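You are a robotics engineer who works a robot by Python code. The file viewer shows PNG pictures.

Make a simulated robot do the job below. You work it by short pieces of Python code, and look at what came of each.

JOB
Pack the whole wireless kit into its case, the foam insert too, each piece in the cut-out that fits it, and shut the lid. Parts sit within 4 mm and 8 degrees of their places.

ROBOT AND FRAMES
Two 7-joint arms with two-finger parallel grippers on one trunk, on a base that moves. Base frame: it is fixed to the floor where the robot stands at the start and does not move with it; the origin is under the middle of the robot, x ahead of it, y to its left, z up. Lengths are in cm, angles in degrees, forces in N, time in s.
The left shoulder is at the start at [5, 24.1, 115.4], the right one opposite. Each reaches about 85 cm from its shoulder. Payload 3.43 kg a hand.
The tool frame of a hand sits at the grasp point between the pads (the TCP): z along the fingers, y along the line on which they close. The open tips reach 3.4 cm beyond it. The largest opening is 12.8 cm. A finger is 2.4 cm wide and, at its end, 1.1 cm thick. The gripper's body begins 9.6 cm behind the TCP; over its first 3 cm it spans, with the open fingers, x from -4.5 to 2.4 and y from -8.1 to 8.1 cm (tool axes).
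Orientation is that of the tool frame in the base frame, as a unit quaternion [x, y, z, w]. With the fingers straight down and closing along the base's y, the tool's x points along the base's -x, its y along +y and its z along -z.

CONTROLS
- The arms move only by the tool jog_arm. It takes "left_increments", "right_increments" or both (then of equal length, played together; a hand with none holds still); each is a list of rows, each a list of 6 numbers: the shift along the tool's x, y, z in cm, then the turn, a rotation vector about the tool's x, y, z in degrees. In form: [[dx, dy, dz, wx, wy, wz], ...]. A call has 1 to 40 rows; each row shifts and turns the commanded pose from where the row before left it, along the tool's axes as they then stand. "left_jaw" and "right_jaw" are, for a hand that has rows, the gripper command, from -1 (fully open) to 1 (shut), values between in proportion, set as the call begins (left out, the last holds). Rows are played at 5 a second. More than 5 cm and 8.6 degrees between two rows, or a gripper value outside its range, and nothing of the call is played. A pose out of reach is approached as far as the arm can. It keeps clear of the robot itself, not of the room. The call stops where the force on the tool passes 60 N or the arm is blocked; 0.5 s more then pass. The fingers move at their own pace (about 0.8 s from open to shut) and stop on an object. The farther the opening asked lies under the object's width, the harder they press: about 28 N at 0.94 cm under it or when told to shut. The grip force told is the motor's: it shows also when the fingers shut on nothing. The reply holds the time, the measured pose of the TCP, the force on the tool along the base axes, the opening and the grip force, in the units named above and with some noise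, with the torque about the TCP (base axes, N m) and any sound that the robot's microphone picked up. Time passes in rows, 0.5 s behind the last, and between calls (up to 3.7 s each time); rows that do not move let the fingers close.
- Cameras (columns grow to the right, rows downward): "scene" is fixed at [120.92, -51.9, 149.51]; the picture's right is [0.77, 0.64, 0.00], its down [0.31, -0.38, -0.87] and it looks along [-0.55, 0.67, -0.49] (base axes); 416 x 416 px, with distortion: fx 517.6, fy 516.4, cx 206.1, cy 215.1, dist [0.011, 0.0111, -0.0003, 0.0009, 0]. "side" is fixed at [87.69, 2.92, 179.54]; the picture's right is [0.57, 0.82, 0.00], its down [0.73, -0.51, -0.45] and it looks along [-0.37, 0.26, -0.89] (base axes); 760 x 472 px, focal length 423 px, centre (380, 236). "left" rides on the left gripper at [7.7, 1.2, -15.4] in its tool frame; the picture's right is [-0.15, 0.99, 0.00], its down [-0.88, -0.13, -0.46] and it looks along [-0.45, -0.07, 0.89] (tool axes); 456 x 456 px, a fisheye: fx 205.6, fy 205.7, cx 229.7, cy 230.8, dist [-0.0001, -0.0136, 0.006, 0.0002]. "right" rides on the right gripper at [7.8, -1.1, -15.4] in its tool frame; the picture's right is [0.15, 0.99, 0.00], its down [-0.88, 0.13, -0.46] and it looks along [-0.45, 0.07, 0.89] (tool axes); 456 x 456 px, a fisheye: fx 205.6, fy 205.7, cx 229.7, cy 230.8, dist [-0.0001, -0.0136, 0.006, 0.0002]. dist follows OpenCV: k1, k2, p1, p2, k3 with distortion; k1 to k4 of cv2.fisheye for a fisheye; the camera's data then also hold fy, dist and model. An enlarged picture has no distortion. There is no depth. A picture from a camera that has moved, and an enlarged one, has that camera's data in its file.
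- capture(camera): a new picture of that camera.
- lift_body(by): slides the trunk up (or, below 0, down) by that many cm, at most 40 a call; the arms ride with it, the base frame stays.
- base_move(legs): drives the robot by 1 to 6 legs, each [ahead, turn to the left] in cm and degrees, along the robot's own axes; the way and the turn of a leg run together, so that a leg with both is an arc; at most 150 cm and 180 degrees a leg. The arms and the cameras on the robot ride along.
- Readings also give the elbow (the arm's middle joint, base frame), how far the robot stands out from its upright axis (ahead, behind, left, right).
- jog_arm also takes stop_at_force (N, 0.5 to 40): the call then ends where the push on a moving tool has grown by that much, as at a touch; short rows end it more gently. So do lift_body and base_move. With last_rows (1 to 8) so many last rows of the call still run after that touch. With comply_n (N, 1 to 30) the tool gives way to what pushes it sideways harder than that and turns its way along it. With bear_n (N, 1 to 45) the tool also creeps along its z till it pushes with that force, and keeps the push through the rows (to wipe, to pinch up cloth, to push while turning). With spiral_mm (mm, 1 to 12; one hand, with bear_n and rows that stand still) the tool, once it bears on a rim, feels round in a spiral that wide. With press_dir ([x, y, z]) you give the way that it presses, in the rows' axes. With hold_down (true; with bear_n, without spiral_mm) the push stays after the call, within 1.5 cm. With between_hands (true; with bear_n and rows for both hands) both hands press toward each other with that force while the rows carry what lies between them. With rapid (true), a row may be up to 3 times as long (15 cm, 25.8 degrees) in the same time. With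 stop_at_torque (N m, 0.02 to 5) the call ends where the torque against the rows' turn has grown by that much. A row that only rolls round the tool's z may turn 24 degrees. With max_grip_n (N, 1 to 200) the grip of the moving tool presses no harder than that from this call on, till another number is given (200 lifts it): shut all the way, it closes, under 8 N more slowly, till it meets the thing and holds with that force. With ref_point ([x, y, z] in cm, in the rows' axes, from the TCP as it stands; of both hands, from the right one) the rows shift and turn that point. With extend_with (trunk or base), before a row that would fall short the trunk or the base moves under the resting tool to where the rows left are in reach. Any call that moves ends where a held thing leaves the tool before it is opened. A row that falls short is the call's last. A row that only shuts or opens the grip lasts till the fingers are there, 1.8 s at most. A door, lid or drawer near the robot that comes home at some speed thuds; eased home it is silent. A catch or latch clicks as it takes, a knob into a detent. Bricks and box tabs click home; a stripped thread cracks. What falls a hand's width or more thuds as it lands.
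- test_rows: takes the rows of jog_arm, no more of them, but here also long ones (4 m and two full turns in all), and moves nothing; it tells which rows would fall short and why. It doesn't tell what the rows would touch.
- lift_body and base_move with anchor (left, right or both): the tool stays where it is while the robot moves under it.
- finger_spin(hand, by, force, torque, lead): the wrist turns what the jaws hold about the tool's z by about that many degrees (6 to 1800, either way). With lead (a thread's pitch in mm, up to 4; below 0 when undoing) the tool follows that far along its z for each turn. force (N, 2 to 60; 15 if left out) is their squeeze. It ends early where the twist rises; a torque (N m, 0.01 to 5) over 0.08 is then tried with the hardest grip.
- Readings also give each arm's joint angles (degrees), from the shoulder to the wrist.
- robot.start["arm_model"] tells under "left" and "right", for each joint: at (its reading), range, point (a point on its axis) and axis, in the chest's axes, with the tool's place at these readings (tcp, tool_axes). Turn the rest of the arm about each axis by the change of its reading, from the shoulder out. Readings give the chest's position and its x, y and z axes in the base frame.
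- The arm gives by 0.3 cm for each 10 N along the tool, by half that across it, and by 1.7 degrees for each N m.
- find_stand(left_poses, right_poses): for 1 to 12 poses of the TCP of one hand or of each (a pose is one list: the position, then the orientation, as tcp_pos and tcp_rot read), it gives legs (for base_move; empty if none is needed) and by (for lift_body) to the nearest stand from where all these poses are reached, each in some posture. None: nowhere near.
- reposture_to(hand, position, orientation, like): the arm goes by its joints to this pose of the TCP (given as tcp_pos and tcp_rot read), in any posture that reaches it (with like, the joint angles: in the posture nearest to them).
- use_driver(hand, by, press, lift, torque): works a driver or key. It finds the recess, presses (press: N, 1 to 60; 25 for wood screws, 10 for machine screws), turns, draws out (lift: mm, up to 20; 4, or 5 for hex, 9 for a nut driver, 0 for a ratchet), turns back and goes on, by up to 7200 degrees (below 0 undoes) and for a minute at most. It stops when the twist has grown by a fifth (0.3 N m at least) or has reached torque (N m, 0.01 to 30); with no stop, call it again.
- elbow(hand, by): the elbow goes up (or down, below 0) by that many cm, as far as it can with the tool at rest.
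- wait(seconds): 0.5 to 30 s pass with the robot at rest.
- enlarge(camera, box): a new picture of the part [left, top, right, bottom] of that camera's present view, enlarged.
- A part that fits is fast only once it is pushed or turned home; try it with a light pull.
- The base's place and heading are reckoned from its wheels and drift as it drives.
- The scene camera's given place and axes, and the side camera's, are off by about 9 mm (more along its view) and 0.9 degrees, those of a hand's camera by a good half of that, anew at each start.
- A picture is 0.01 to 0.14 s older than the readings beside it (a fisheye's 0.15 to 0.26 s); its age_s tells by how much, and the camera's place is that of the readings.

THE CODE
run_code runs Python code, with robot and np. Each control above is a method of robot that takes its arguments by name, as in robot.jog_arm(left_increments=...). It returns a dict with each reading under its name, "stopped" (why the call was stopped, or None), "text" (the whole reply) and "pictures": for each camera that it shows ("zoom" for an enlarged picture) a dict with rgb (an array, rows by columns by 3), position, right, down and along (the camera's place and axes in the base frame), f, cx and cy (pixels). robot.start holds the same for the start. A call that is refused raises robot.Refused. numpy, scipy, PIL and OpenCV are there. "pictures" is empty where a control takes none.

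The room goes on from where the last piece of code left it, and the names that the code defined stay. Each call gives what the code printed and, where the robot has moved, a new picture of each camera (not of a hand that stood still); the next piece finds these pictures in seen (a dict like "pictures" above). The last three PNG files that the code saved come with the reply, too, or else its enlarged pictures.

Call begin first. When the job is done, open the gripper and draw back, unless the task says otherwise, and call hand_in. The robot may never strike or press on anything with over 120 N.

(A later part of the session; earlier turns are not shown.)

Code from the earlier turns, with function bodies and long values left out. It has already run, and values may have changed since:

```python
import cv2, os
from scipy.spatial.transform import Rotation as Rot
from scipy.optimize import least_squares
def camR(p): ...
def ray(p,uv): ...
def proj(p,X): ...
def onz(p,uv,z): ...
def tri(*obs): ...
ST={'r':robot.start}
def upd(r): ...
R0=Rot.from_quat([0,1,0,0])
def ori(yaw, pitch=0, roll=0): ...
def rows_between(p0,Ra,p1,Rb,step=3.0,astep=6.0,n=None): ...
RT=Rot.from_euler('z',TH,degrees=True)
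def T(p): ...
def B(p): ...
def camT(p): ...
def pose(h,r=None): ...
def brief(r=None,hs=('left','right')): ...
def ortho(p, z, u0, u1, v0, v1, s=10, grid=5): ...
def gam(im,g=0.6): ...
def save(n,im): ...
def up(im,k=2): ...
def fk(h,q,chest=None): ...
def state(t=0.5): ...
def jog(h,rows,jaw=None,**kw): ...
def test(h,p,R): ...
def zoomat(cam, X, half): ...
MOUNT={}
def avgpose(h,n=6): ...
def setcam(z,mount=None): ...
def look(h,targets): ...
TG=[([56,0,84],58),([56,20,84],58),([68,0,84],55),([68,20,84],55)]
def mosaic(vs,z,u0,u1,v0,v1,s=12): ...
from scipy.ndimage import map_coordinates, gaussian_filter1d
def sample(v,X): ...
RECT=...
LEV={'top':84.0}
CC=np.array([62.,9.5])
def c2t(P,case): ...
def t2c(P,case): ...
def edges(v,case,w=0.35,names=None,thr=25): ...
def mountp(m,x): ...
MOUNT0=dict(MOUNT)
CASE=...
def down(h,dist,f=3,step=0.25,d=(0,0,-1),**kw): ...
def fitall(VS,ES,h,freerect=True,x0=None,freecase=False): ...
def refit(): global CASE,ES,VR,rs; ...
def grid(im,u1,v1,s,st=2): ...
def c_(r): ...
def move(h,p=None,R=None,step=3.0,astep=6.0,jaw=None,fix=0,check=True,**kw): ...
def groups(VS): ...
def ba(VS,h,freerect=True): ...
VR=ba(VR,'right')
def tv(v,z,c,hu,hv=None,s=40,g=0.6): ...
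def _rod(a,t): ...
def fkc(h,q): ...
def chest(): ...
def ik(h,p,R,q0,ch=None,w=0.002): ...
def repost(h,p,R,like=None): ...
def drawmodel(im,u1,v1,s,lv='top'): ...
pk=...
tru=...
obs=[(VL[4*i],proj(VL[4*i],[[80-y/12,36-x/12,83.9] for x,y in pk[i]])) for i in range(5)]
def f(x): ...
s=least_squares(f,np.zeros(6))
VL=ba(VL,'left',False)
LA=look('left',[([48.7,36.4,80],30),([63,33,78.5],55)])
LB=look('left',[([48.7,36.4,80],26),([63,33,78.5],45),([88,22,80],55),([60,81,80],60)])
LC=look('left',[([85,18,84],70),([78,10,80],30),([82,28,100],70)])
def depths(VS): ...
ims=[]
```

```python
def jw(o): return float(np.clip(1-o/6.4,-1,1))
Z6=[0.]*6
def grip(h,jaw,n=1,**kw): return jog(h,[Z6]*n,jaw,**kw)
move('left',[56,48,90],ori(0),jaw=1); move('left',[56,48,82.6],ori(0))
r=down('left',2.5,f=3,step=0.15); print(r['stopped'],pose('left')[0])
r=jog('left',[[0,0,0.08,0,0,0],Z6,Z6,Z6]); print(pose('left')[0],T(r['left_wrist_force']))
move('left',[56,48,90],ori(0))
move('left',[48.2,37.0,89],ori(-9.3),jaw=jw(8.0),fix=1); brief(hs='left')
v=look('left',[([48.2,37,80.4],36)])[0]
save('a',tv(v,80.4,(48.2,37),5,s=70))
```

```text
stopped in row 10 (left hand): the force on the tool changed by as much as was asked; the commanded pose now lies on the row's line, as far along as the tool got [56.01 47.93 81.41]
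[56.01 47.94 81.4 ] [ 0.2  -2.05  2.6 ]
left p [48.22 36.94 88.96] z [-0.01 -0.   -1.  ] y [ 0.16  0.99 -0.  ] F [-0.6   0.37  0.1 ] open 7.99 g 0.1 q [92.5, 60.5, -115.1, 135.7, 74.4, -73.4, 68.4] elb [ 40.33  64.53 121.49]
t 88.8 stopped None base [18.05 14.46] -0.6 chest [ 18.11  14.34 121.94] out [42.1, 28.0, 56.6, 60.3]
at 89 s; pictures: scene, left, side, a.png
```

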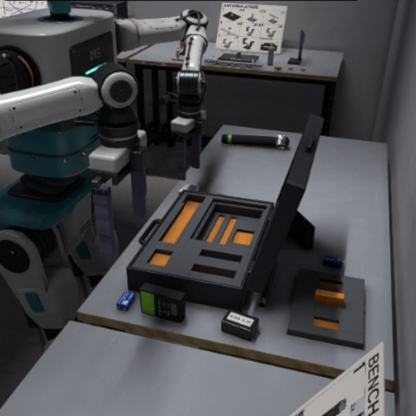

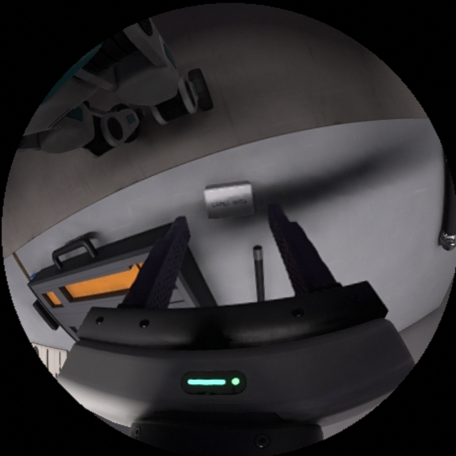

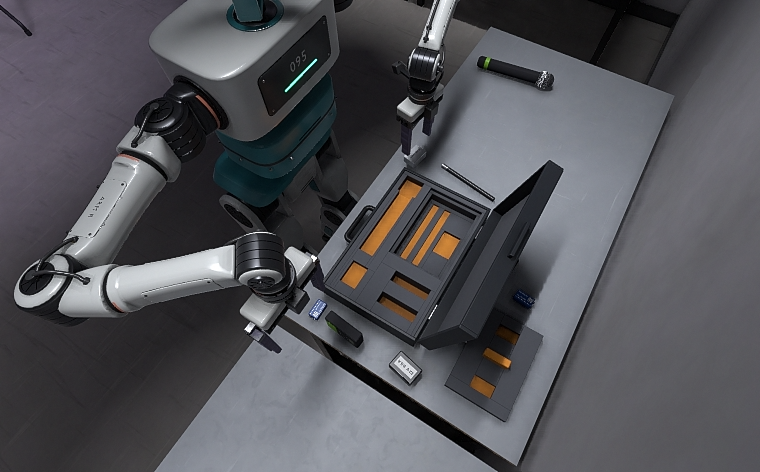

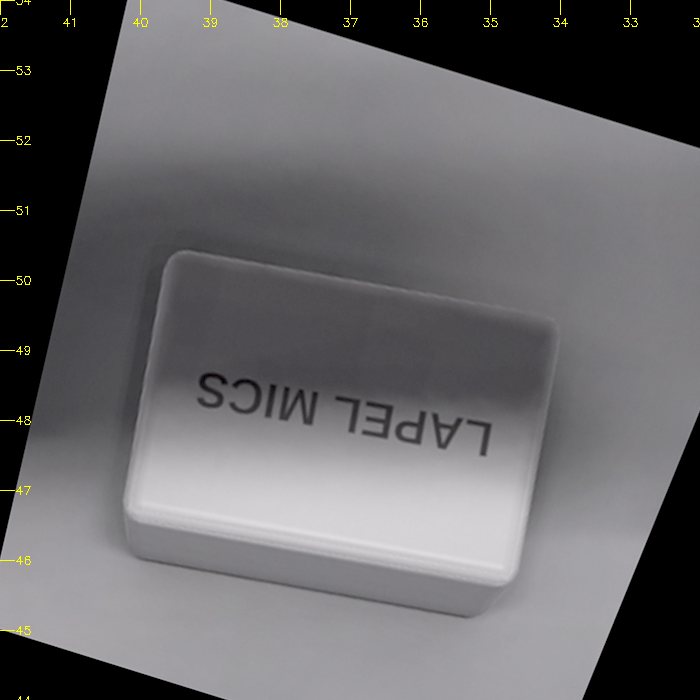

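```python
def inhand(h,zt,half=4.5,s=70,box=38,c=(0,0),g=0.6):
    # picture of the held thing, rectified on the plane tool z = zt; up = tool -x, left = tool +y
    P,R=pose(h); v=look(h,[(P+R.apply([c[0],c[1],zt]),box)])[0]
    return toolview(v,zt,half,s,c,g),v
def toolview(v,zt,half=4.5,s=70,c=(0,0),g=0.6):
    w=dict(v); w['tool']=(np.zeros(3),R0); w=setcam(w)
    im=tv(w,-zt,(-c[0],c[1]),half,s=s,g=g); u1=np.ceil(-c[0]+half); v1=np.ceil(c[1]+half)
    cv2.drawMarker(im,(int(v1*s),int(u1*s)),(255,0,0),0,20,1); return im
move('left',[48.1,37.08,84.5],ori(-10.2),step=2); move('left',[48.1,37.08,82.7],ori(-10.2),step=1,fix=1); brief(hs='left')
r=grip('left',1,max_grip_n=20); brief(hs='left')
move('left',pose('left')[0]+[0,0,8],step=2); brief(hs='left')
im,v=inhand('left',2.3,5); save('a',im)
print(test('left',[54.5,-4.3,92],ori(0))['text'])
```

```text
left p [48.12 37.15 82.69] z [-0.  0. -1.] y [0.18 0.98 0.  ] F [-0.05  0.89  0.3 ] open 7.99 g 0.1 q [84.3, 56.9, -119.9, 130.0, 63.8, -66.6, 69.4] elb [ 41.66  63.71 119.45]
t 91.8 stopped None base [18.06 14.46] -0.6 chest [ 18.11  14.5  121.95] out [42.1, 28.0, 55.8, 60.3]
left p [48.13 37.16 82.69] z [-0.  0. -1.] y [0.18 0.98 0.  ] F [-0.34  0.47  0.1 ] open 0.01 g 16.5 q [84.3, 56.9, -119.9, 130.0, 63.8, -66.5, 69.4] elb [ 41.76  63.55 119.42]
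t 94.6 stopped None base [18.06 14.46] -0.6 chest [ 18.11  14.49 121.95] out [42.1, 28.0, 55.8, 60.3]
left p [48.13 37.07 90.7 ] z [ 0.  0. -1.] y [0.18 0.98 0.  ] F [ 0.46 -0.2  -0.5 ] open 0.01 g 17.1 q [93.8, 61.3, -113.7, 136.9, 76.1, -75.0, 67.0] elb [ 40.24  64.7  122.58]
t 95.9 stopped None base [18.06 14.46] -0.6 chest [ 18.1   14.42 122.32] out [42.1, 28.0, 56.8, 60.3]
left hand would fall short: row 11 (row 11: the arm would meet the robot's body; short by 1.7 cm and 0.0 degrees; no clear posture reaches the last pose from here; it does with the tool turned by [-14.0, -6.0, 0.0] degrees about the base axes; with extend_with the robot looks for a place from which the rows are in reach)
at 96 s; pictures: scene, left, side, a.png
```

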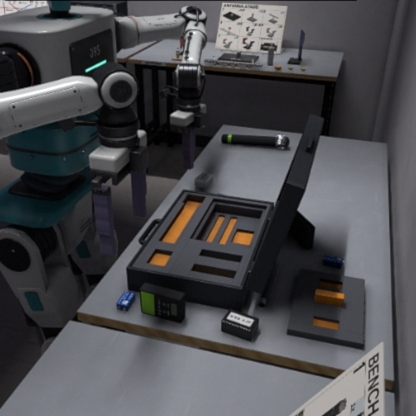

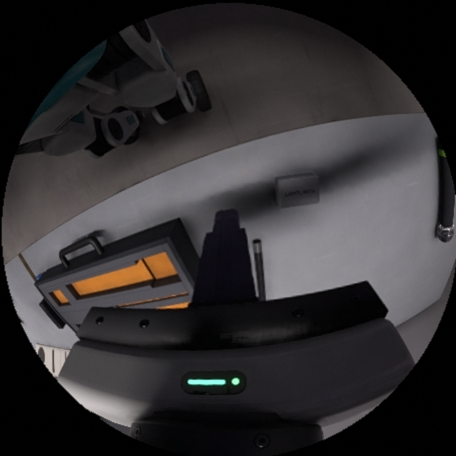

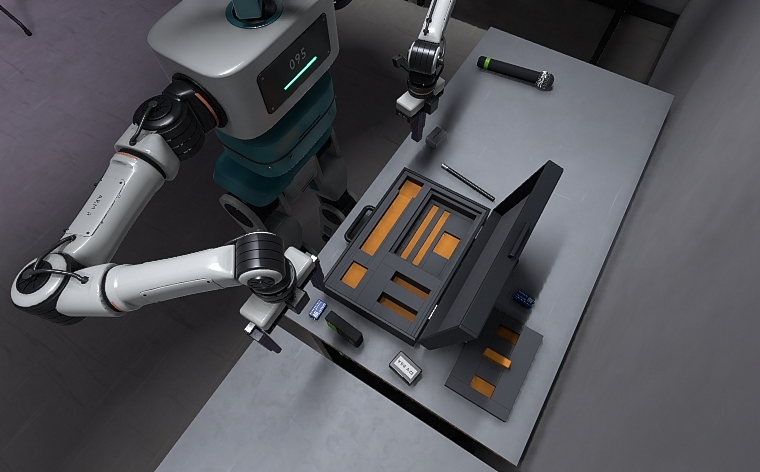

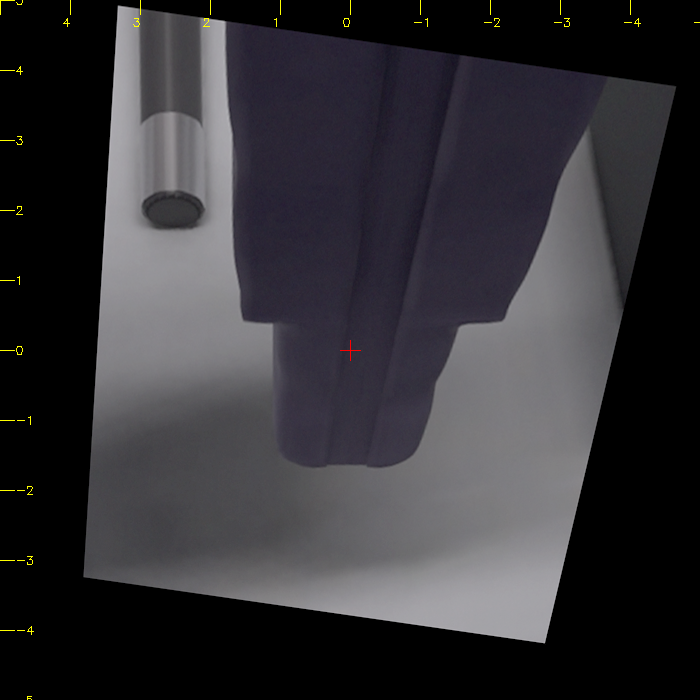

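```python
print(r['text']); print(r['pictures'].keys())
print(open('printed.txt').read()[-300:]); print(sorted(os.listdir('pics'))[-12:])
v=look('left',[([49,46,80.4],36)])[0]
save('a',tv(v,80.4,(49,46),6,s=60))
z=robot.enlarge(camera='side',box=[390,100,480,190])['pictures']['zoom']; save('b',gam(z['rgb']))
if r['pictures']: save('c',np.hstack([up(gam(r['pictures'][k]['rgb'][:416,:416]),1.5) for k in r['pictures']]))
```

```text
t: 94.6
left_tcp_pos: [29.41, 53.22, 82.69]
left_tcp_rot: [-0.113, 0.994, 0.001, -0.001]
left_wrist_force: [-0.5, 0.3, 0.1]
left_mean force: [0.23, 0.03, 0.04]
left_moment: [0.0, 0.01, 0.03]
left_opening: 0.01
left_grasp_force: 16.5
left_joint angles: [84.3, 56.9, -119.9, 130.0, 63.8, -66.5, 69.4]
left_elbow: [13.09, 74.91, 119.42]
right_tcp_pos: [59.17, 1.55, 104.03]
right_tcp_rot: [-0.205, 0.979, -0.002, -0.002]
right_wrist_force: [0.1, 1.0, 0.0]
right_mean force: [0.09, 0.08, -0.1]
right_moment: [0.0, 0.03, 0.02]
right_opening: 12.81
right_grasp_force: 0.1
right_joint angles: [93.0, 77.5, -82.0, 117.8, -84.3, 99.6, -139.9]
right_elbow: [44.52, -23.81, 122.62]
left joints allow a turn about the tool's z of: [250.0, -110.0]
trunk travel left (down, up): [-39.1, 1.0]
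robot x, y, heading: [10.83, 20.44, 22.8]
stands out: [42.1, 28.0, 55.8, 60.3]
chest position: [10.87, 20.49, 121.95]
chest axes: [[0.9204, 0.3909, 0.0], [-0.3909, 0.9204, 0.0], [0.0, 0.0, 1.0]]
dict_keys([])

['188_side.json', '188_side.png', '198_zoom.json', '198_zoom.png', '200_left.json', '200_left.png', '200_right.json', '200_right.png', '200_scene.json', '200_scene.png', '200_side.json', '200_side.png']
at 97 s; pictures: scene, side, a.png, b.png
```

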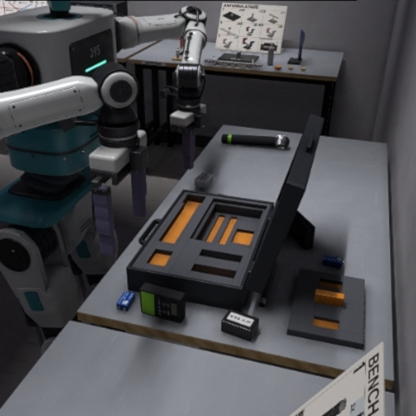

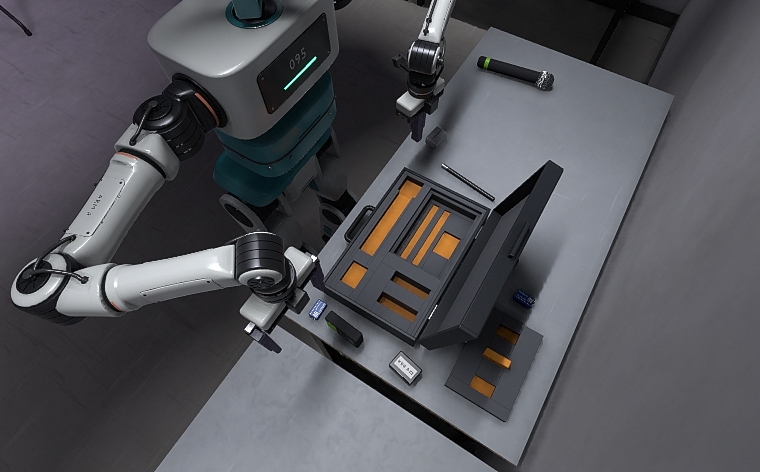

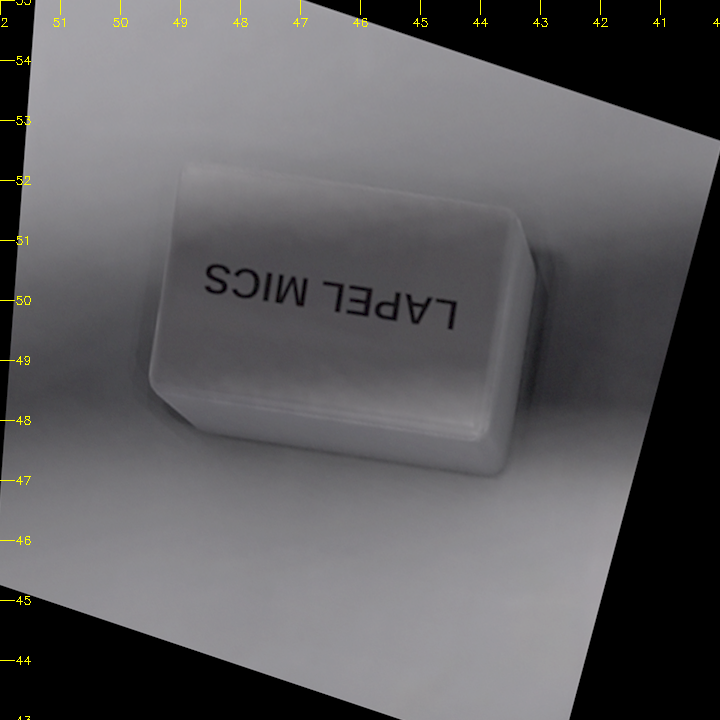

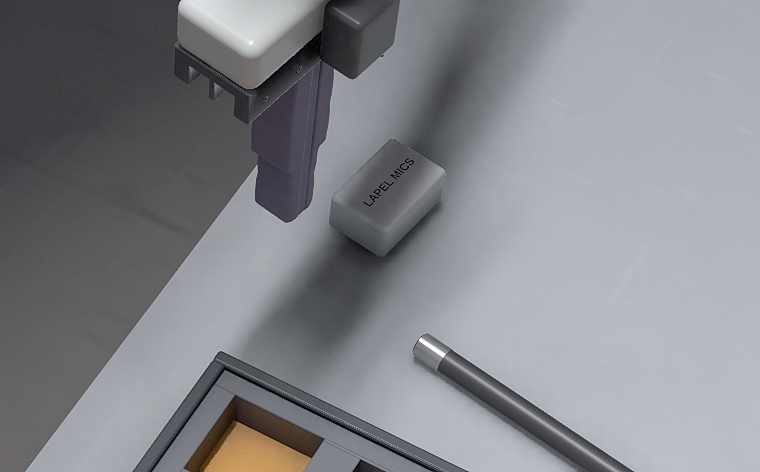

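```python
LOG=[]
def jog(h,rows,jaw=None,**kw):
    a={h+'_increments':rows}
    if jaw is not None: a[h+'_jaw']=float(jaw)
    r=upd(robot.jog_arm(**a,**kw)); LOG.append(r['text'])
    for l in r['text'].split('\n'):
        if 'sound' in l or 'heard' in l or 'microphone' in l: print('SOUND',l)
    return r
def setopen(h,o,**kw):
    r=jog(h,[Z6]*3,jw(o),**kw)
    print('ask',round(o,2),'open',r[h+'_opening'],'g',r[h+'_grasp_force'],'F',T(r.get(h+'_mean force',r[h+'_wrist_force'])),'p',pose(h)[0]); return r
move('left',[50.0,46.45,89],ori(-8),jaw=jw(7.6),fix=1)
v=look('left',[([50,46.45,80.4],36)])[0]
save('a',tv(v,80.4,(50,46.45),5,s=70))
move('left',[50.0,46.45,84.5],ori(-8),step=2); move('left',[50.0,46.45,82.3],ori(-8),step=1,fix=1); brief(hs='left')
for o in (6.6,6.0,5.6,5.25): setopen('left',o)
im,v=inhand('left',1.9,5); save('b',im)
```

```text
left p [50.1  46.41 82.15] z [-0.    0.01 -1.  ] y [0.14 0.99 0.01] F [-0.99  0.98 -0.2 ] open 7.57 g 0.1 q [84.5, 73.0, -118.7, 124.2, 67.8, -63.8, 49.5] elb [ 33.86  67.81 120.17]
t 102.0 stopped None base [18.05 14.47] -0.6 chest [ 18.06  14.37 122.04] out [42.1, 28.0, 60.0, 60.3]
ask 6.6 open 6.59 g 0.1 F [-0.01  0.11  0.33] p [50.12 46.39 82.16]
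ask 6.0 open 5.97 g 0.1 F [ 0.09 -0.    0.07] p [50.12 46.39 82.16]
ask 5.6 open 5.75 g 5.3 F [ 0.1  -0.23 -0.01] p [50.11 46.4  82.16]
ask 5.25 open 5.75 g 13.0 F [0.02 0.   0.06] p [50.12 46.39 82.16]
at 107 s; pictures: scene, left, side, a.png, b.png
```

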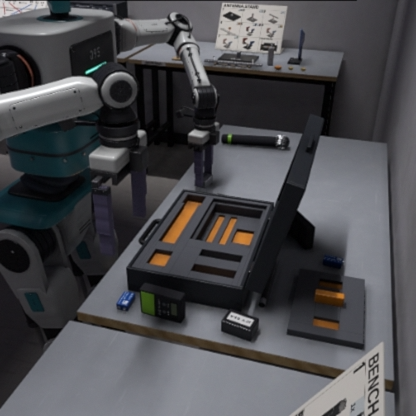

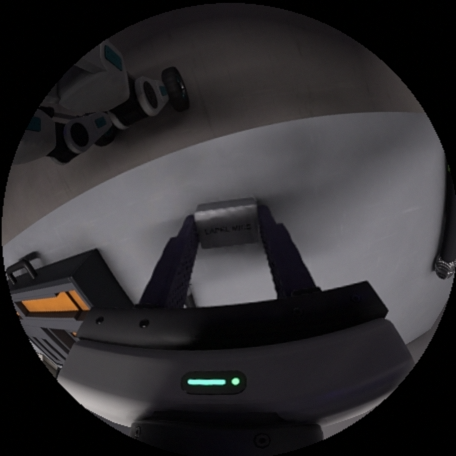

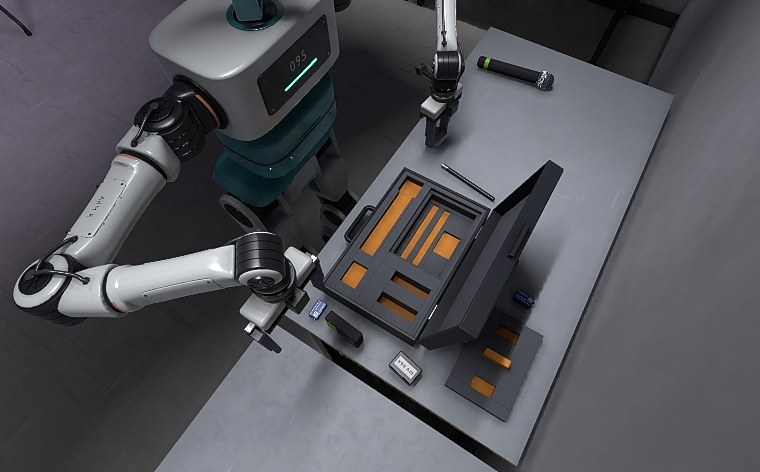

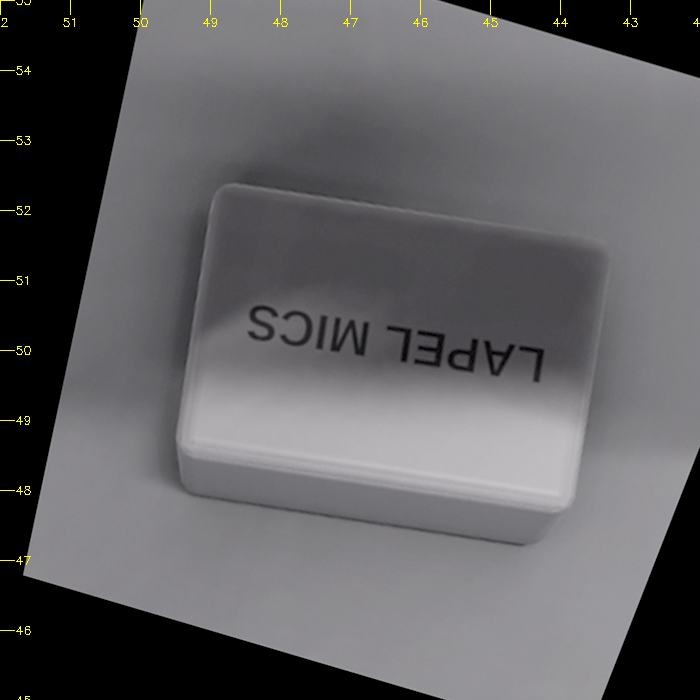

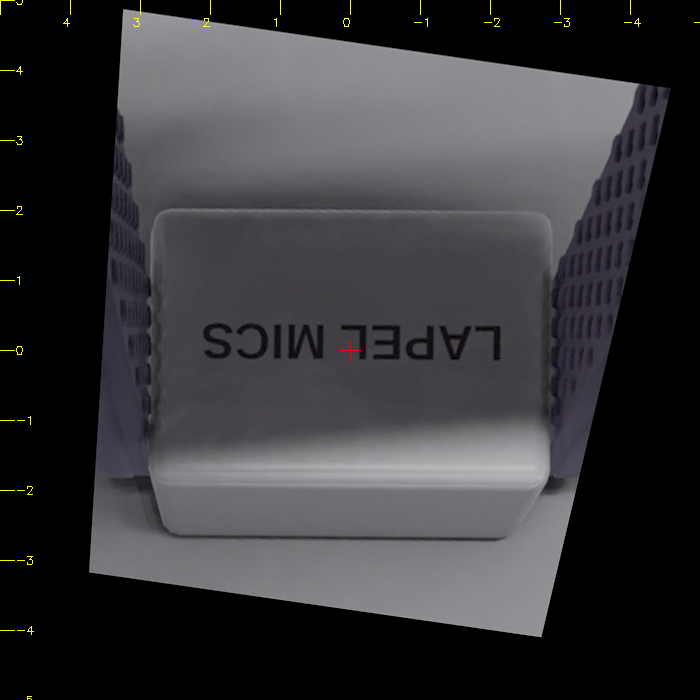

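```python
move('left',pose('left')[0]+[0,0,3],step=1); move('left',[52,44,93],ori(0),step=2); brief(hs='left')
def rc(n):
    r=RECT[n][0]; return c2t([(r[0]+r[1])/2,(r[2]+r[3])/2,0],CASE)[:2]
print(rc('A'))
for z in (90,86.5): print(test('left',[*rc('A'),z],ori(0))['text'])
def fs(h,L):
    return robot.find_stand(**{h+'_poses':[[float(x) for x in np.r_[B(p),(RT*R).as_quat()]] for p,R in L]})['text']
print(fs('left',[([*rc('A'),90],ori(0)),([*rc('A'),86],ori(0))]))
print(ik('left',[*rc('A'),86],ori(0),ST['r']['left_joint angles']))
```

```text
left p [51.98 44.   93.08] z [ 0.  0. -1.] y [0. 1. 0.] F [ 0.33 -0.25 -1.2 ] open 5.75 g 12.5 q [95.1, 73.4, -107.1, 129.1, 83.5, -79.6, 56.4] elb [ 34.37  67.24 122.39]
t 109.2 stopped None base [18.06 14.46] -0.6 chest [ 18.07  14.38 122.04] out [42.1, 28.0, 59.7, 60.3]
[54.58 -4.29]
left hand would fall short: row 13 (row 13: the arm would meet the robot's body; short by 1.7 cm and 0.0 degrees; no clear posture reaches the last pose from here; it does with the tool turned by [-14.0, -6.0, 0.0] degrees about the base axes; with extend_with the robot looks for a place from which the rows are in reach)
left hand would fall short: row 13 (row 13: the arm would meet the robot's body; short by 1.9 cm and 0.0 degrees; no clear posture reaches the last pose from here; it does with the tool turned by [-14.0, -6.0, 0.0] degrees about the base axes; with extend_with the robot looks for a place from which the rows are in reach)
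legs: [[0.0, -90.0], [7.5, 0.0], [0.0, 90.0]]
by: 0.0
(array([ 69.34, -21.  , -90.95,  61.77,  69.9 , -86.61,  83.92]), 0.04844279453925778, array([ 49.53,  25.31, 112.04]), array([ 54.57,  -4.23, 109.6 ]))
at 109 s; pictures: scene, left, side
```

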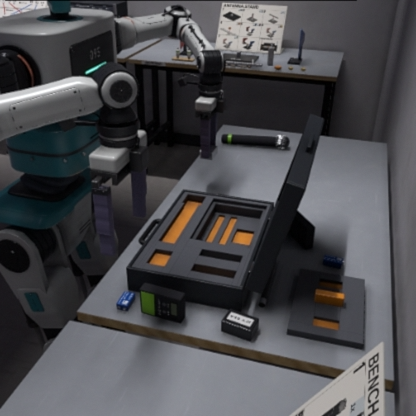

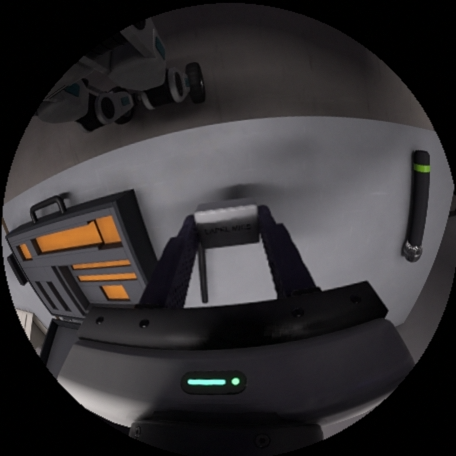

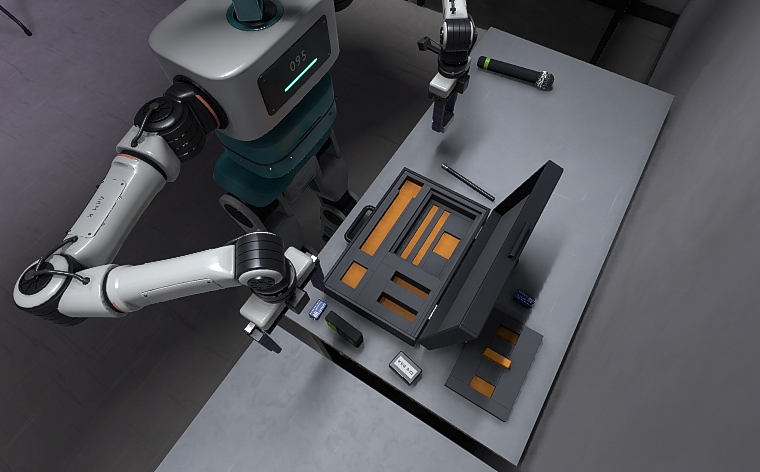

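```python
OFF=np.zeros(3)
def Tv(p): return RT.inv().apply(np.array(p,float))
def Tp(p): return RT.inv().apply(np.array(p,float)-OFF)
def B(p): return RT.apply(np.array(p,float))+OFF
T=Tv
def camT(p):
    q=dict(p); q['position']=Tp(p['position'])
    for k in ('right','down','along'): q[k]=Tv(p[k])
    return q
def pose(h,r=None):
    r=r or ST['r']
    return Tp(r[h+'_tcp_pos']),RT.inv()*Rot.from_quat(r[h+'_tcp_rot'])
def chest():
    r=ST['r']; return Tp(r['chest position']),RT.inv()*Rot.from_matrix(np.array(r['chest axes']).T)
def brief(r=None,hs=('left','right')):
    r=r or ST['r']
    if isinstance(hs,str): hs=(hs,)
    for h in hs:
        p,R=pose(h,r)
        print(h,'p',p,'z',R.as_matrix()[:,2],'y',R.as_matrix()[:,1],'F',T(r[h+'_wrist_force']),'open',r[h+'_opening'],'g',r[h+'_grasp_force'],'q',r[h+'_joint angles'],'elb',Tp(r[h+'_elbow']))
    b=r['robot x, y, heading']
    print('t',r['t'],'stopped',r['stopped'],'chest',Tp(r['chest position']),'head',round(b[2]-RT.as_euler('zyx',degrees=True)[0],2))
def fitcase(VS,names=None,w=(0.6,0.35,0.25),c0=None):
    case=np.array(CASE if c0 is None else c0,float)
    for ww in w:
        pts=[];ax=[];val=[]
        for v in VS:
            for n,s,uv in edges(v,case,ww,names):
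                pts.append(onz(v,uv,LEV[RECT[n][1]])[0]);ax.append(0 if s<2 else 1);val.append(RECT[n][0][s])
        pts=np.array(pts);ax=np.array(ax);val=np.array(val)
        s=least_squares(lambda c:t2c(pts,c)[np.arange(len(ax)),ax]-val,case,loss='cauchy',f_scale=0.05); case=s.x
    print('case delta',case-CASE,'n',(ax==0).sum(),(ax==1).sum(),'mad',np.median(abs(s.fun)).round(3)); return case
def rebase(case):
    # shift my table frame so that the case has its model pose again
    global RT,OFF
    a=B(c2t([*CC,0],case)); RT=RT*Rot.from_euler('z',case[2]-CASE[2],degrees=True); OFF=a-RT.apply(c2t([*CC,0],CASE))
r=upd(robot.base_move(legs=[[0,-15]])); brief()
move('left',[56,10,94],ori(0))
vs=look('left',TG); case=fitcase(vs)
save('a',drawmodel(gam(mosaic(vs,83.9,44,80,-14,36,20),0.7),80,36,20))
print(test('left',[*rc('A'),86.5],ori(0))['text'])
```

```text
left p [58.46 34.34 93.1 ] z [-0. -0. -1.] y [ 0.26  0.97 -0.  ] F [-0.49 -0.12 -0.9 ] open 5.75 g 13.1 q [97.4, 73.3, -109.6, 129.2, 83.7, -78.8, 56.4] elb [ 47.5   61.9  122.83]
right p [ 44.27 -30.34 104.  ] z [-0.01 -0.   -1.  ] y [ 0.26  0.97 -0.  ] F [-0.14  0.17 -0.1 ] open 12.81 g 0.0 q [92.8, 77.5, -81.7, 117.8, -84.3, 99.7, -139.8] elb [ 16.87 -41.12 122.69]
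t 110.8 stopped None chest [ 18.14  14.44 121.89] head -15.4
case delta [-0.07  0.07 -0.15] n 292 103 mad 0.029
every row is in reach
at 113 s; pictures: scene, right, left, side, a.png
```

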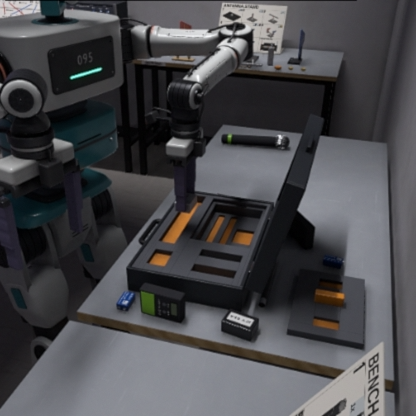

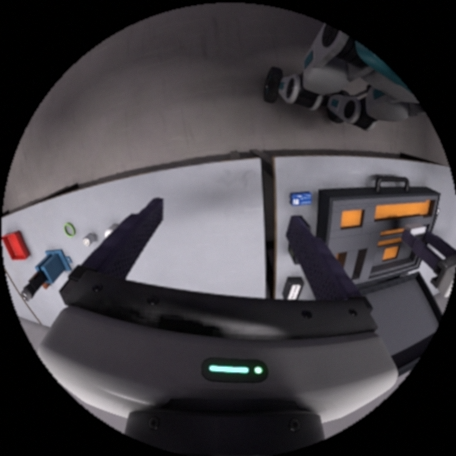

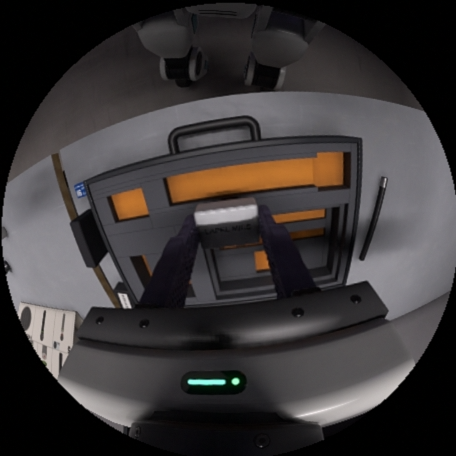

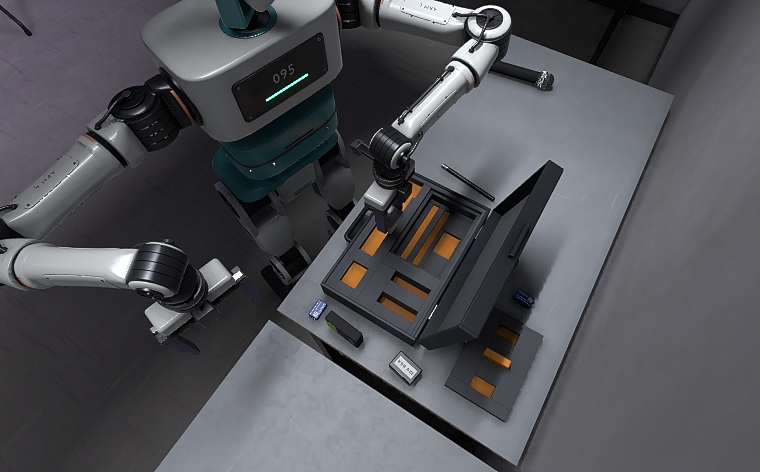

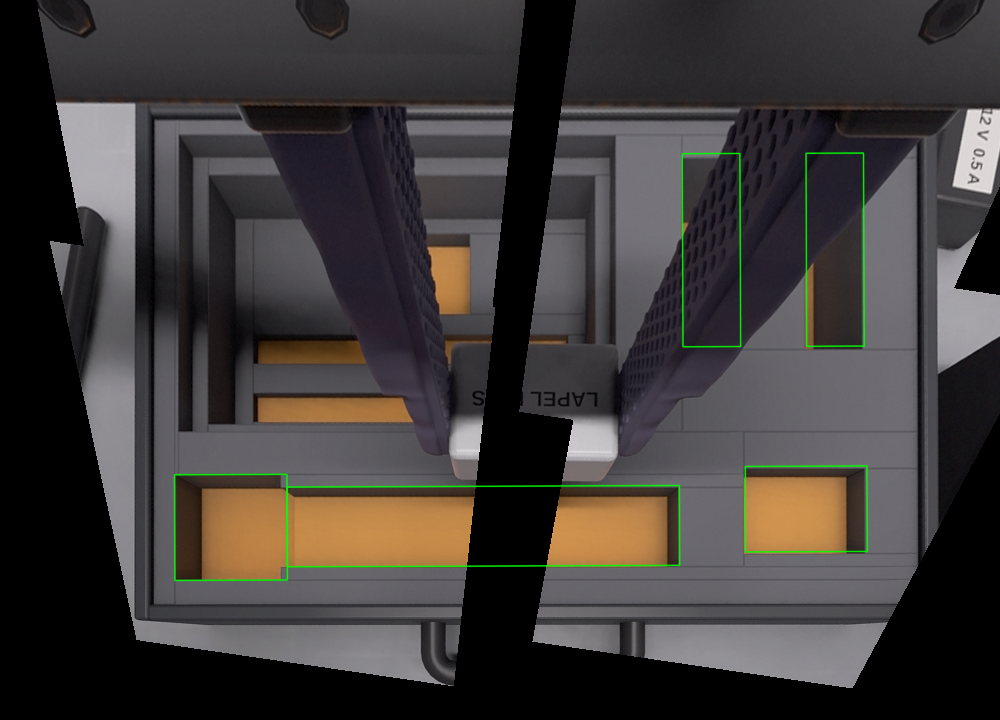

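```python
move('left',[59,-4.3,91],ori(0))
vs2=look('left',[([54.5,-4.3,84],48),([54,8,84],48)]); case2=fitcase(vs2)
rebase((case+case2)/2)
move('left',[*rc('A'),88.6],ori(CASE[2]),step=2,fix=1); brief(hs='left')
im,v=inhand('left',1.76,5,box=42)
save('a',np.hstack([im,drawmodel(tv(v,83.9,rc('A'),5,s=70),np.ceil(rc('A')[0]+5),np.ceil(rc('A')[1]+5),70)]))
```

```text
case delta [ 0.1  -0.14 -0.04] n 171 20 mad 0.01
left p [54.6  -4.24 88.6 ] z [-0.01  0.01 -1.  ] y [-0.01  1.    0.01] F [ 0.21 -0.53  0.3 ] open 5.75 g 13.0 q [85.3, -2.8, -102.7, 81.5, 87.4, -77.2, 101.1] elb [ 58.11  24.53 119.08]
t 116.8 stopped None chest [ 18.04  14.47 122.03] head -15.31
at 117 s; pictures: scene, left, side, a.png
```

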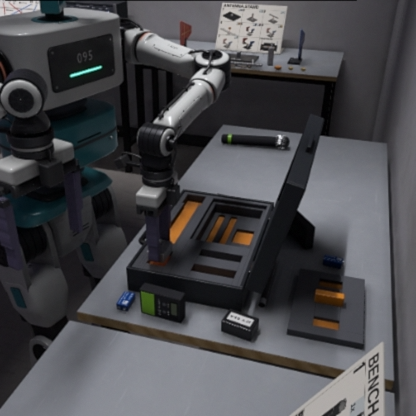

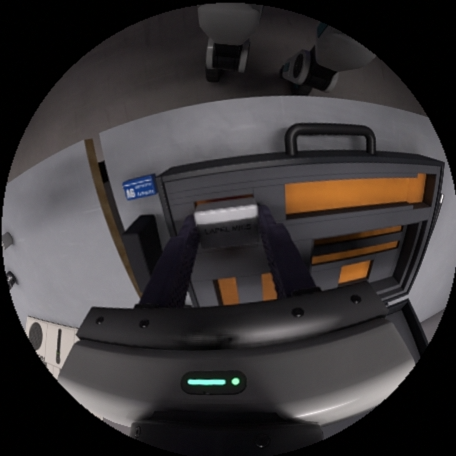

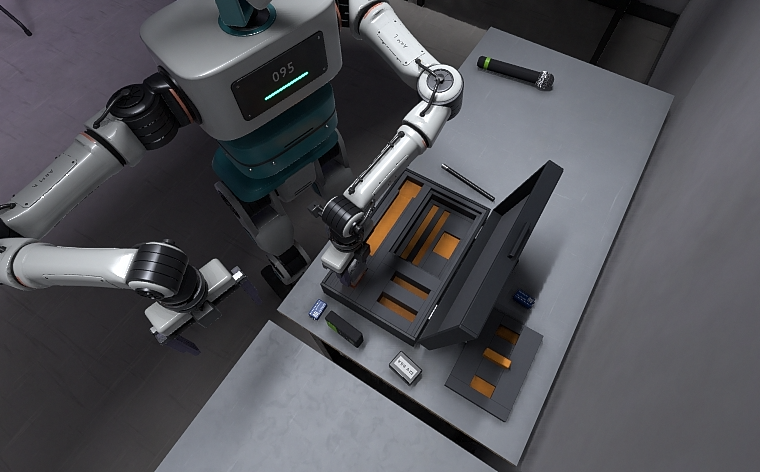

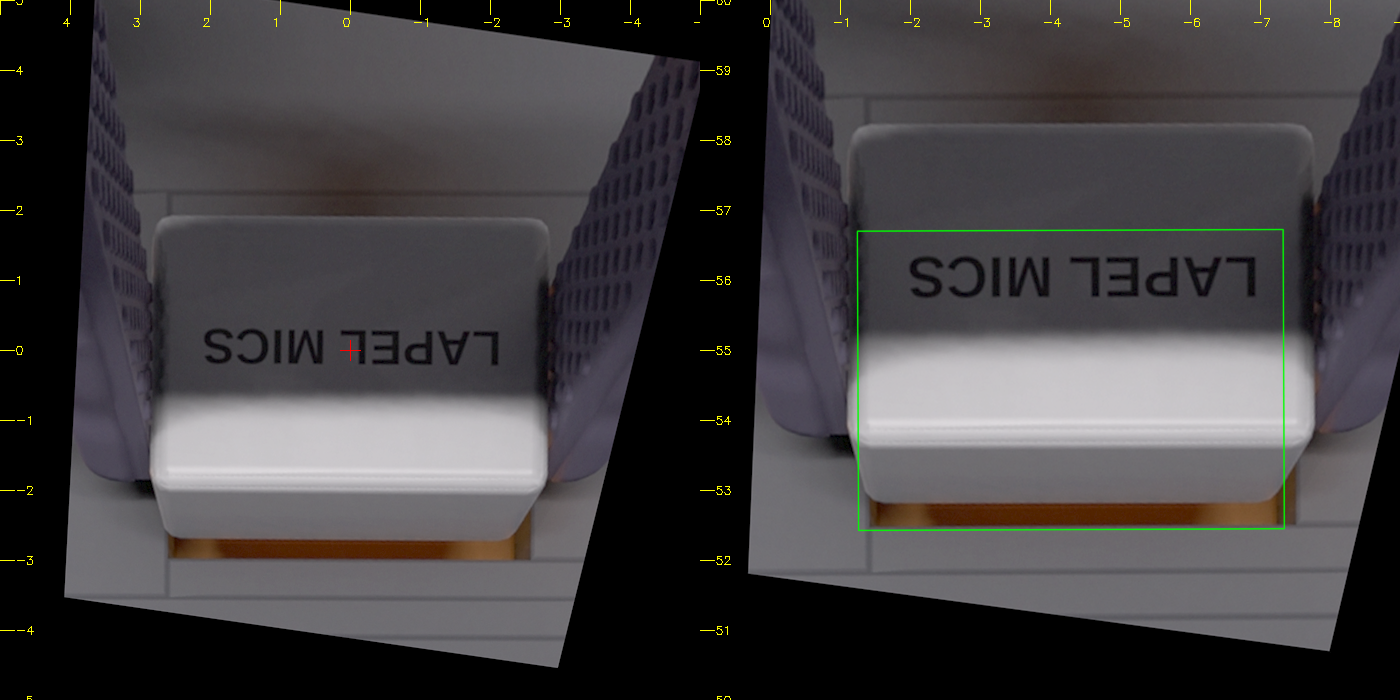

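```python
def shift(h,d,n=1,**kw):
    P,R=pose(h); v=R.inv().apply(np.array(d,float))/n
    return jog(h,[[float(a) for a in v]+[0,0,0]]*n,**kw)
shift('left',[0.06,-0.21,0]); print(pose('left')[0])
r=down('left',1.6,f=3,step=0.15); brief(hs='left')
if pose('left')[0][2]<87.5:
    shift('left',[0,0,0.06])
    setopen('left',6.4); move('left',pose('left')[0]+[0,0,6],step=1.5)
v=look('left',[([*rc('A'),85],40)])[0]
save('a',np.hstack([tv(v,85.05,rc('A'),5,s=70),drawmodel(tv(v,83.9,rc('A'),5,s=70),np.ceil(rc('A')[0]+5),np.ceil(rc('A')[1]+5),70)]))
```

```text
[54.7  -4.37 88.57]
left p [54.58 -4.33 87.28] z [-0.  0. -1.] y [-0.01  1.    0.  ] F [-0.77  0.22  1.3 ] open 5.75 g 12.8 q [84.0, -3.5, -103.3, 80.0, 86.4, -76.4, 100.5] elb [ 57.96  24.75 118.04]
t 120.3 stopped stopped in row 10 (left hand): the force on the tool changed by as much as was asked; the commanded pose now lies on the row's line, as far along as the tool got chest [ 18.03  14.5  122.03] head -15.31
ask 6.4 open 6.44 g 0.0 F [ 0.11  0.04 -0.21] p [54.55 -4.44 87.48]
at 124 s; pictures: scene, left, side, a.png
```

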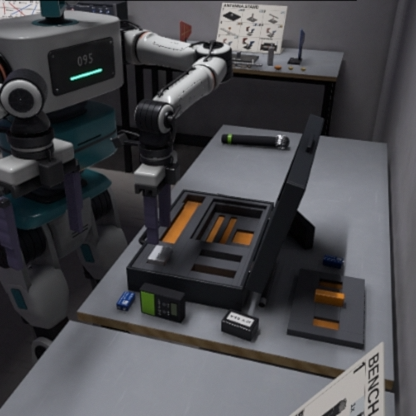

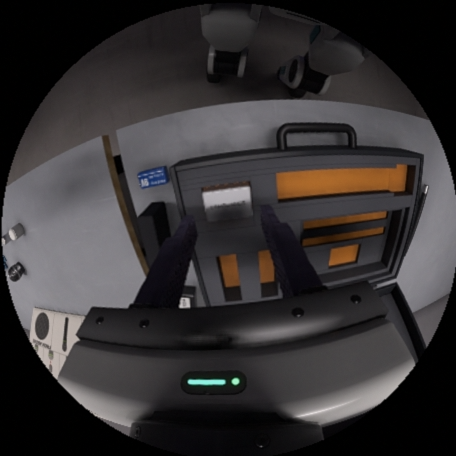

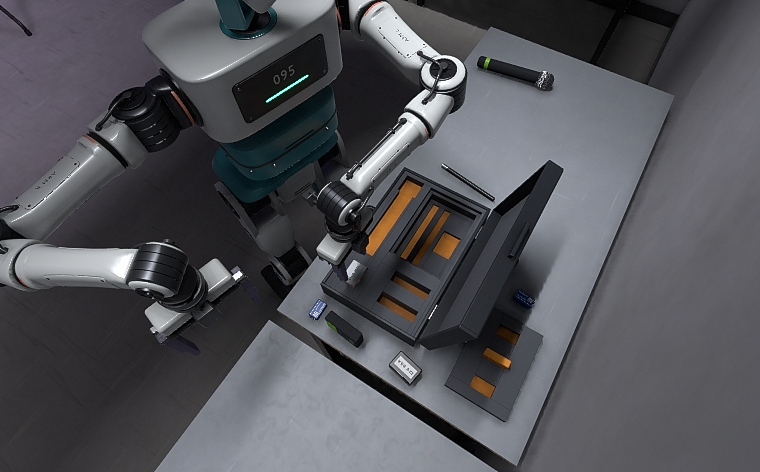

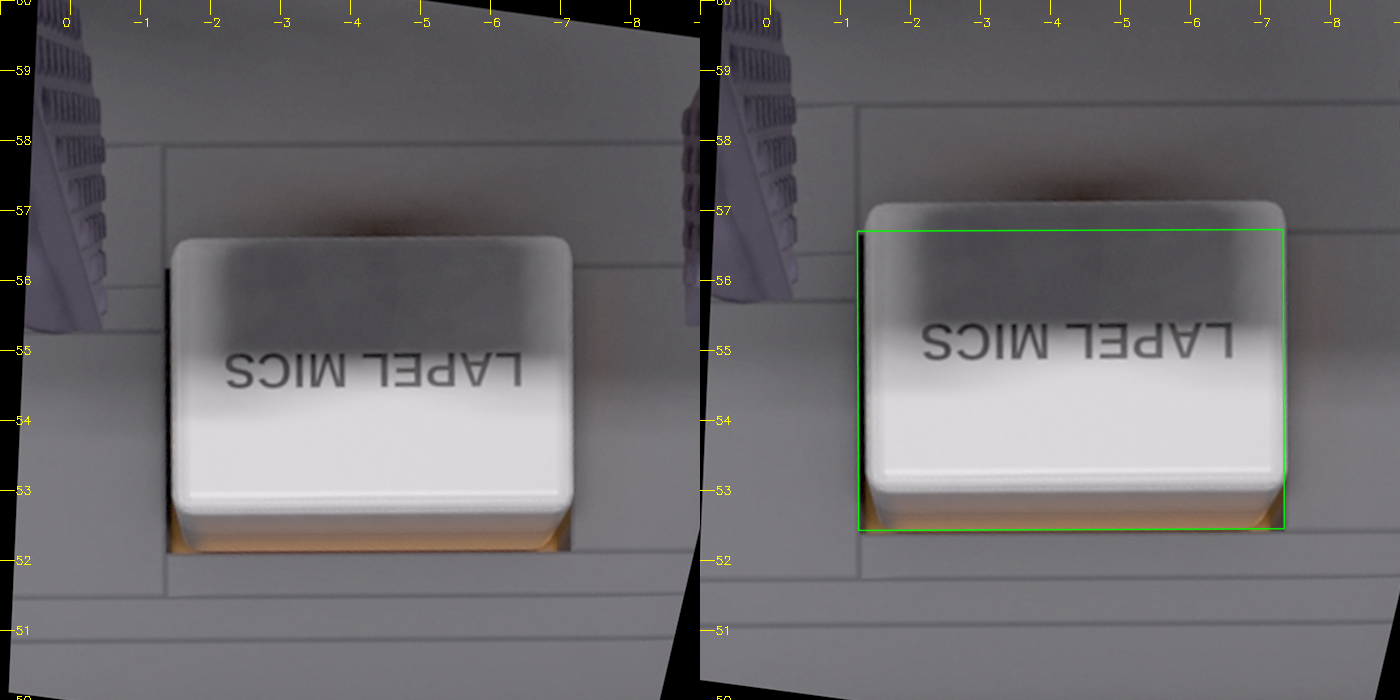

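```python
move('left',[58,20,97],ori(0)); move('left',[68,37,94],ori(-8),jaw=jw(8))
vs=look('left',[([60,38,78.6],42),([70,36.5,78.6],42)])
save('a',grid(gam(mosaic(vs,78.62,54,76,32,42,s=45),0.6),76,42,45,1))
```

```text
at 128 s; pictures: scene, left, side, a.png
```

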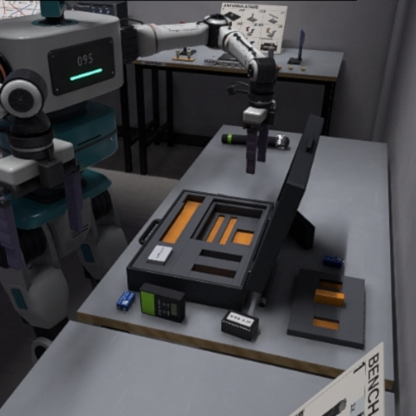

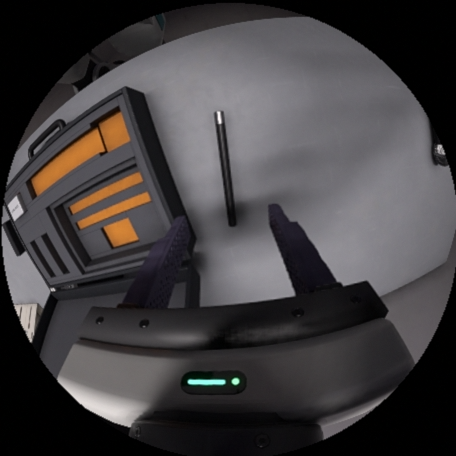

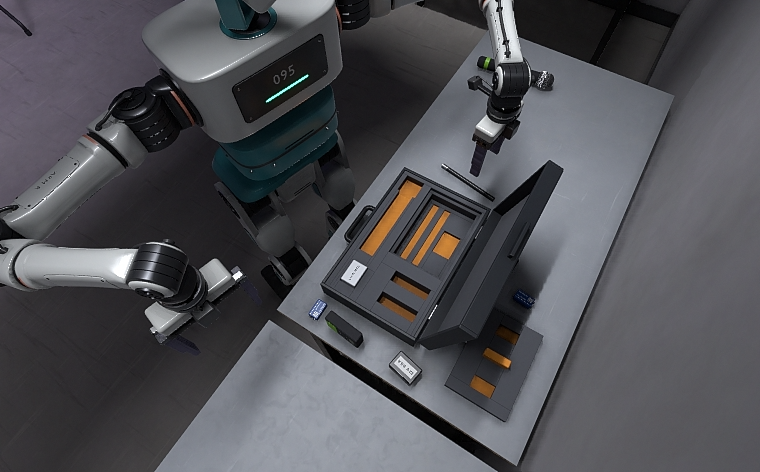

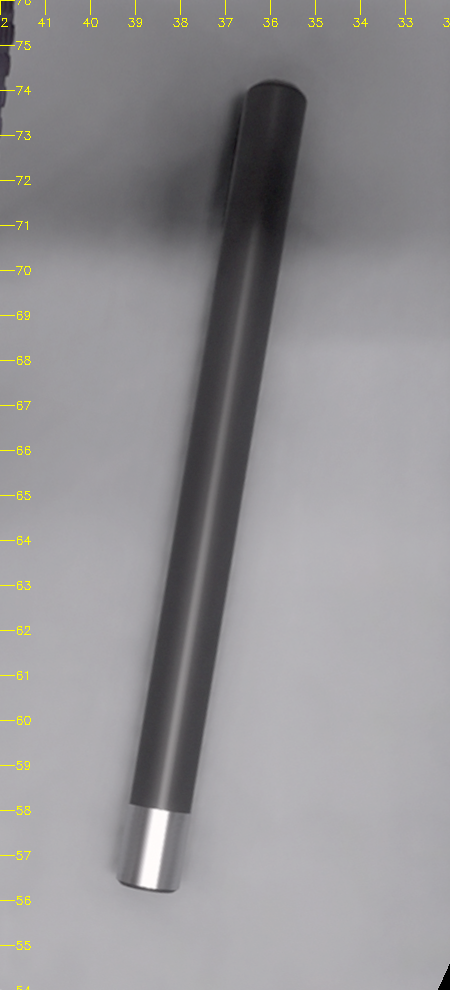

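```python
move('left',[65.1,37.29,84],ori(-9.2),jaw=jw(3.2),step=2.5); move('left',[65.1,37.29,82.2],ori(-9.2),step=1,fix=1)
r=down('left',1.2,f=3,step=0.15); print(pose('left')[0]); shift('left',[0,0,0.12])
for o in (2.0,1.4,0.9): setopen('left',o)
move('left',pose('left')[0]+[0,0,2],step=0.7); move('left',pose('left')[0]+[0,0,10],step=2); brief(hs='left')
def inhand_long(h,zt,L=11,W=3,s=40,xs=(6,-5),box=48):
    P,R=pose(h); vs=look(h,[(P+R.apply([x,0,zt]),box) for x in xs]); ws=[]
    for v in vs:
        w=dict(v); w['tool']=(np.zeros(3),R0); ws.append(setcam(w))
    return grid(gam(mosaic(ws,-zt,-L,L,-W,W,s),0.55),L,W,s,1),vs
im,vs=inhand_long('left',2.85); save('a',im)
```

```text
[65.07 37.21 81.42]
ask 2.0 open 2.04 g 0.1 F [0.2  0.15 0.11] p [65.05 37.21 81.6 ]
ask 1.4 open 1.42 g 0.0 F [-0.04  0.19 -0.13] p [65.04 37.2  81.6 ]
ask 0.9 open 1.31 g 10.8 F [ 0.01 -0.05  0.17] p [65.05 37.21 81.6 ]
left p [65.1  37.28 93.66] z [ 0.01  0.   -1.  ] y [0.16 0.99 0.  ] F [ 0.41 -0.83 -0.8 ] open 1.31 g 11.0 q [92.3, 72.9, -100.3, 115.5, 86.6, -82.3, 49.1] elb [ 47.58  61.58 121.3 ]
t 139.9 stopped None chest [ 18.07  14.37 121.34] head -15.31
at 140 s; pictures: scene, left, side, a.png
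```

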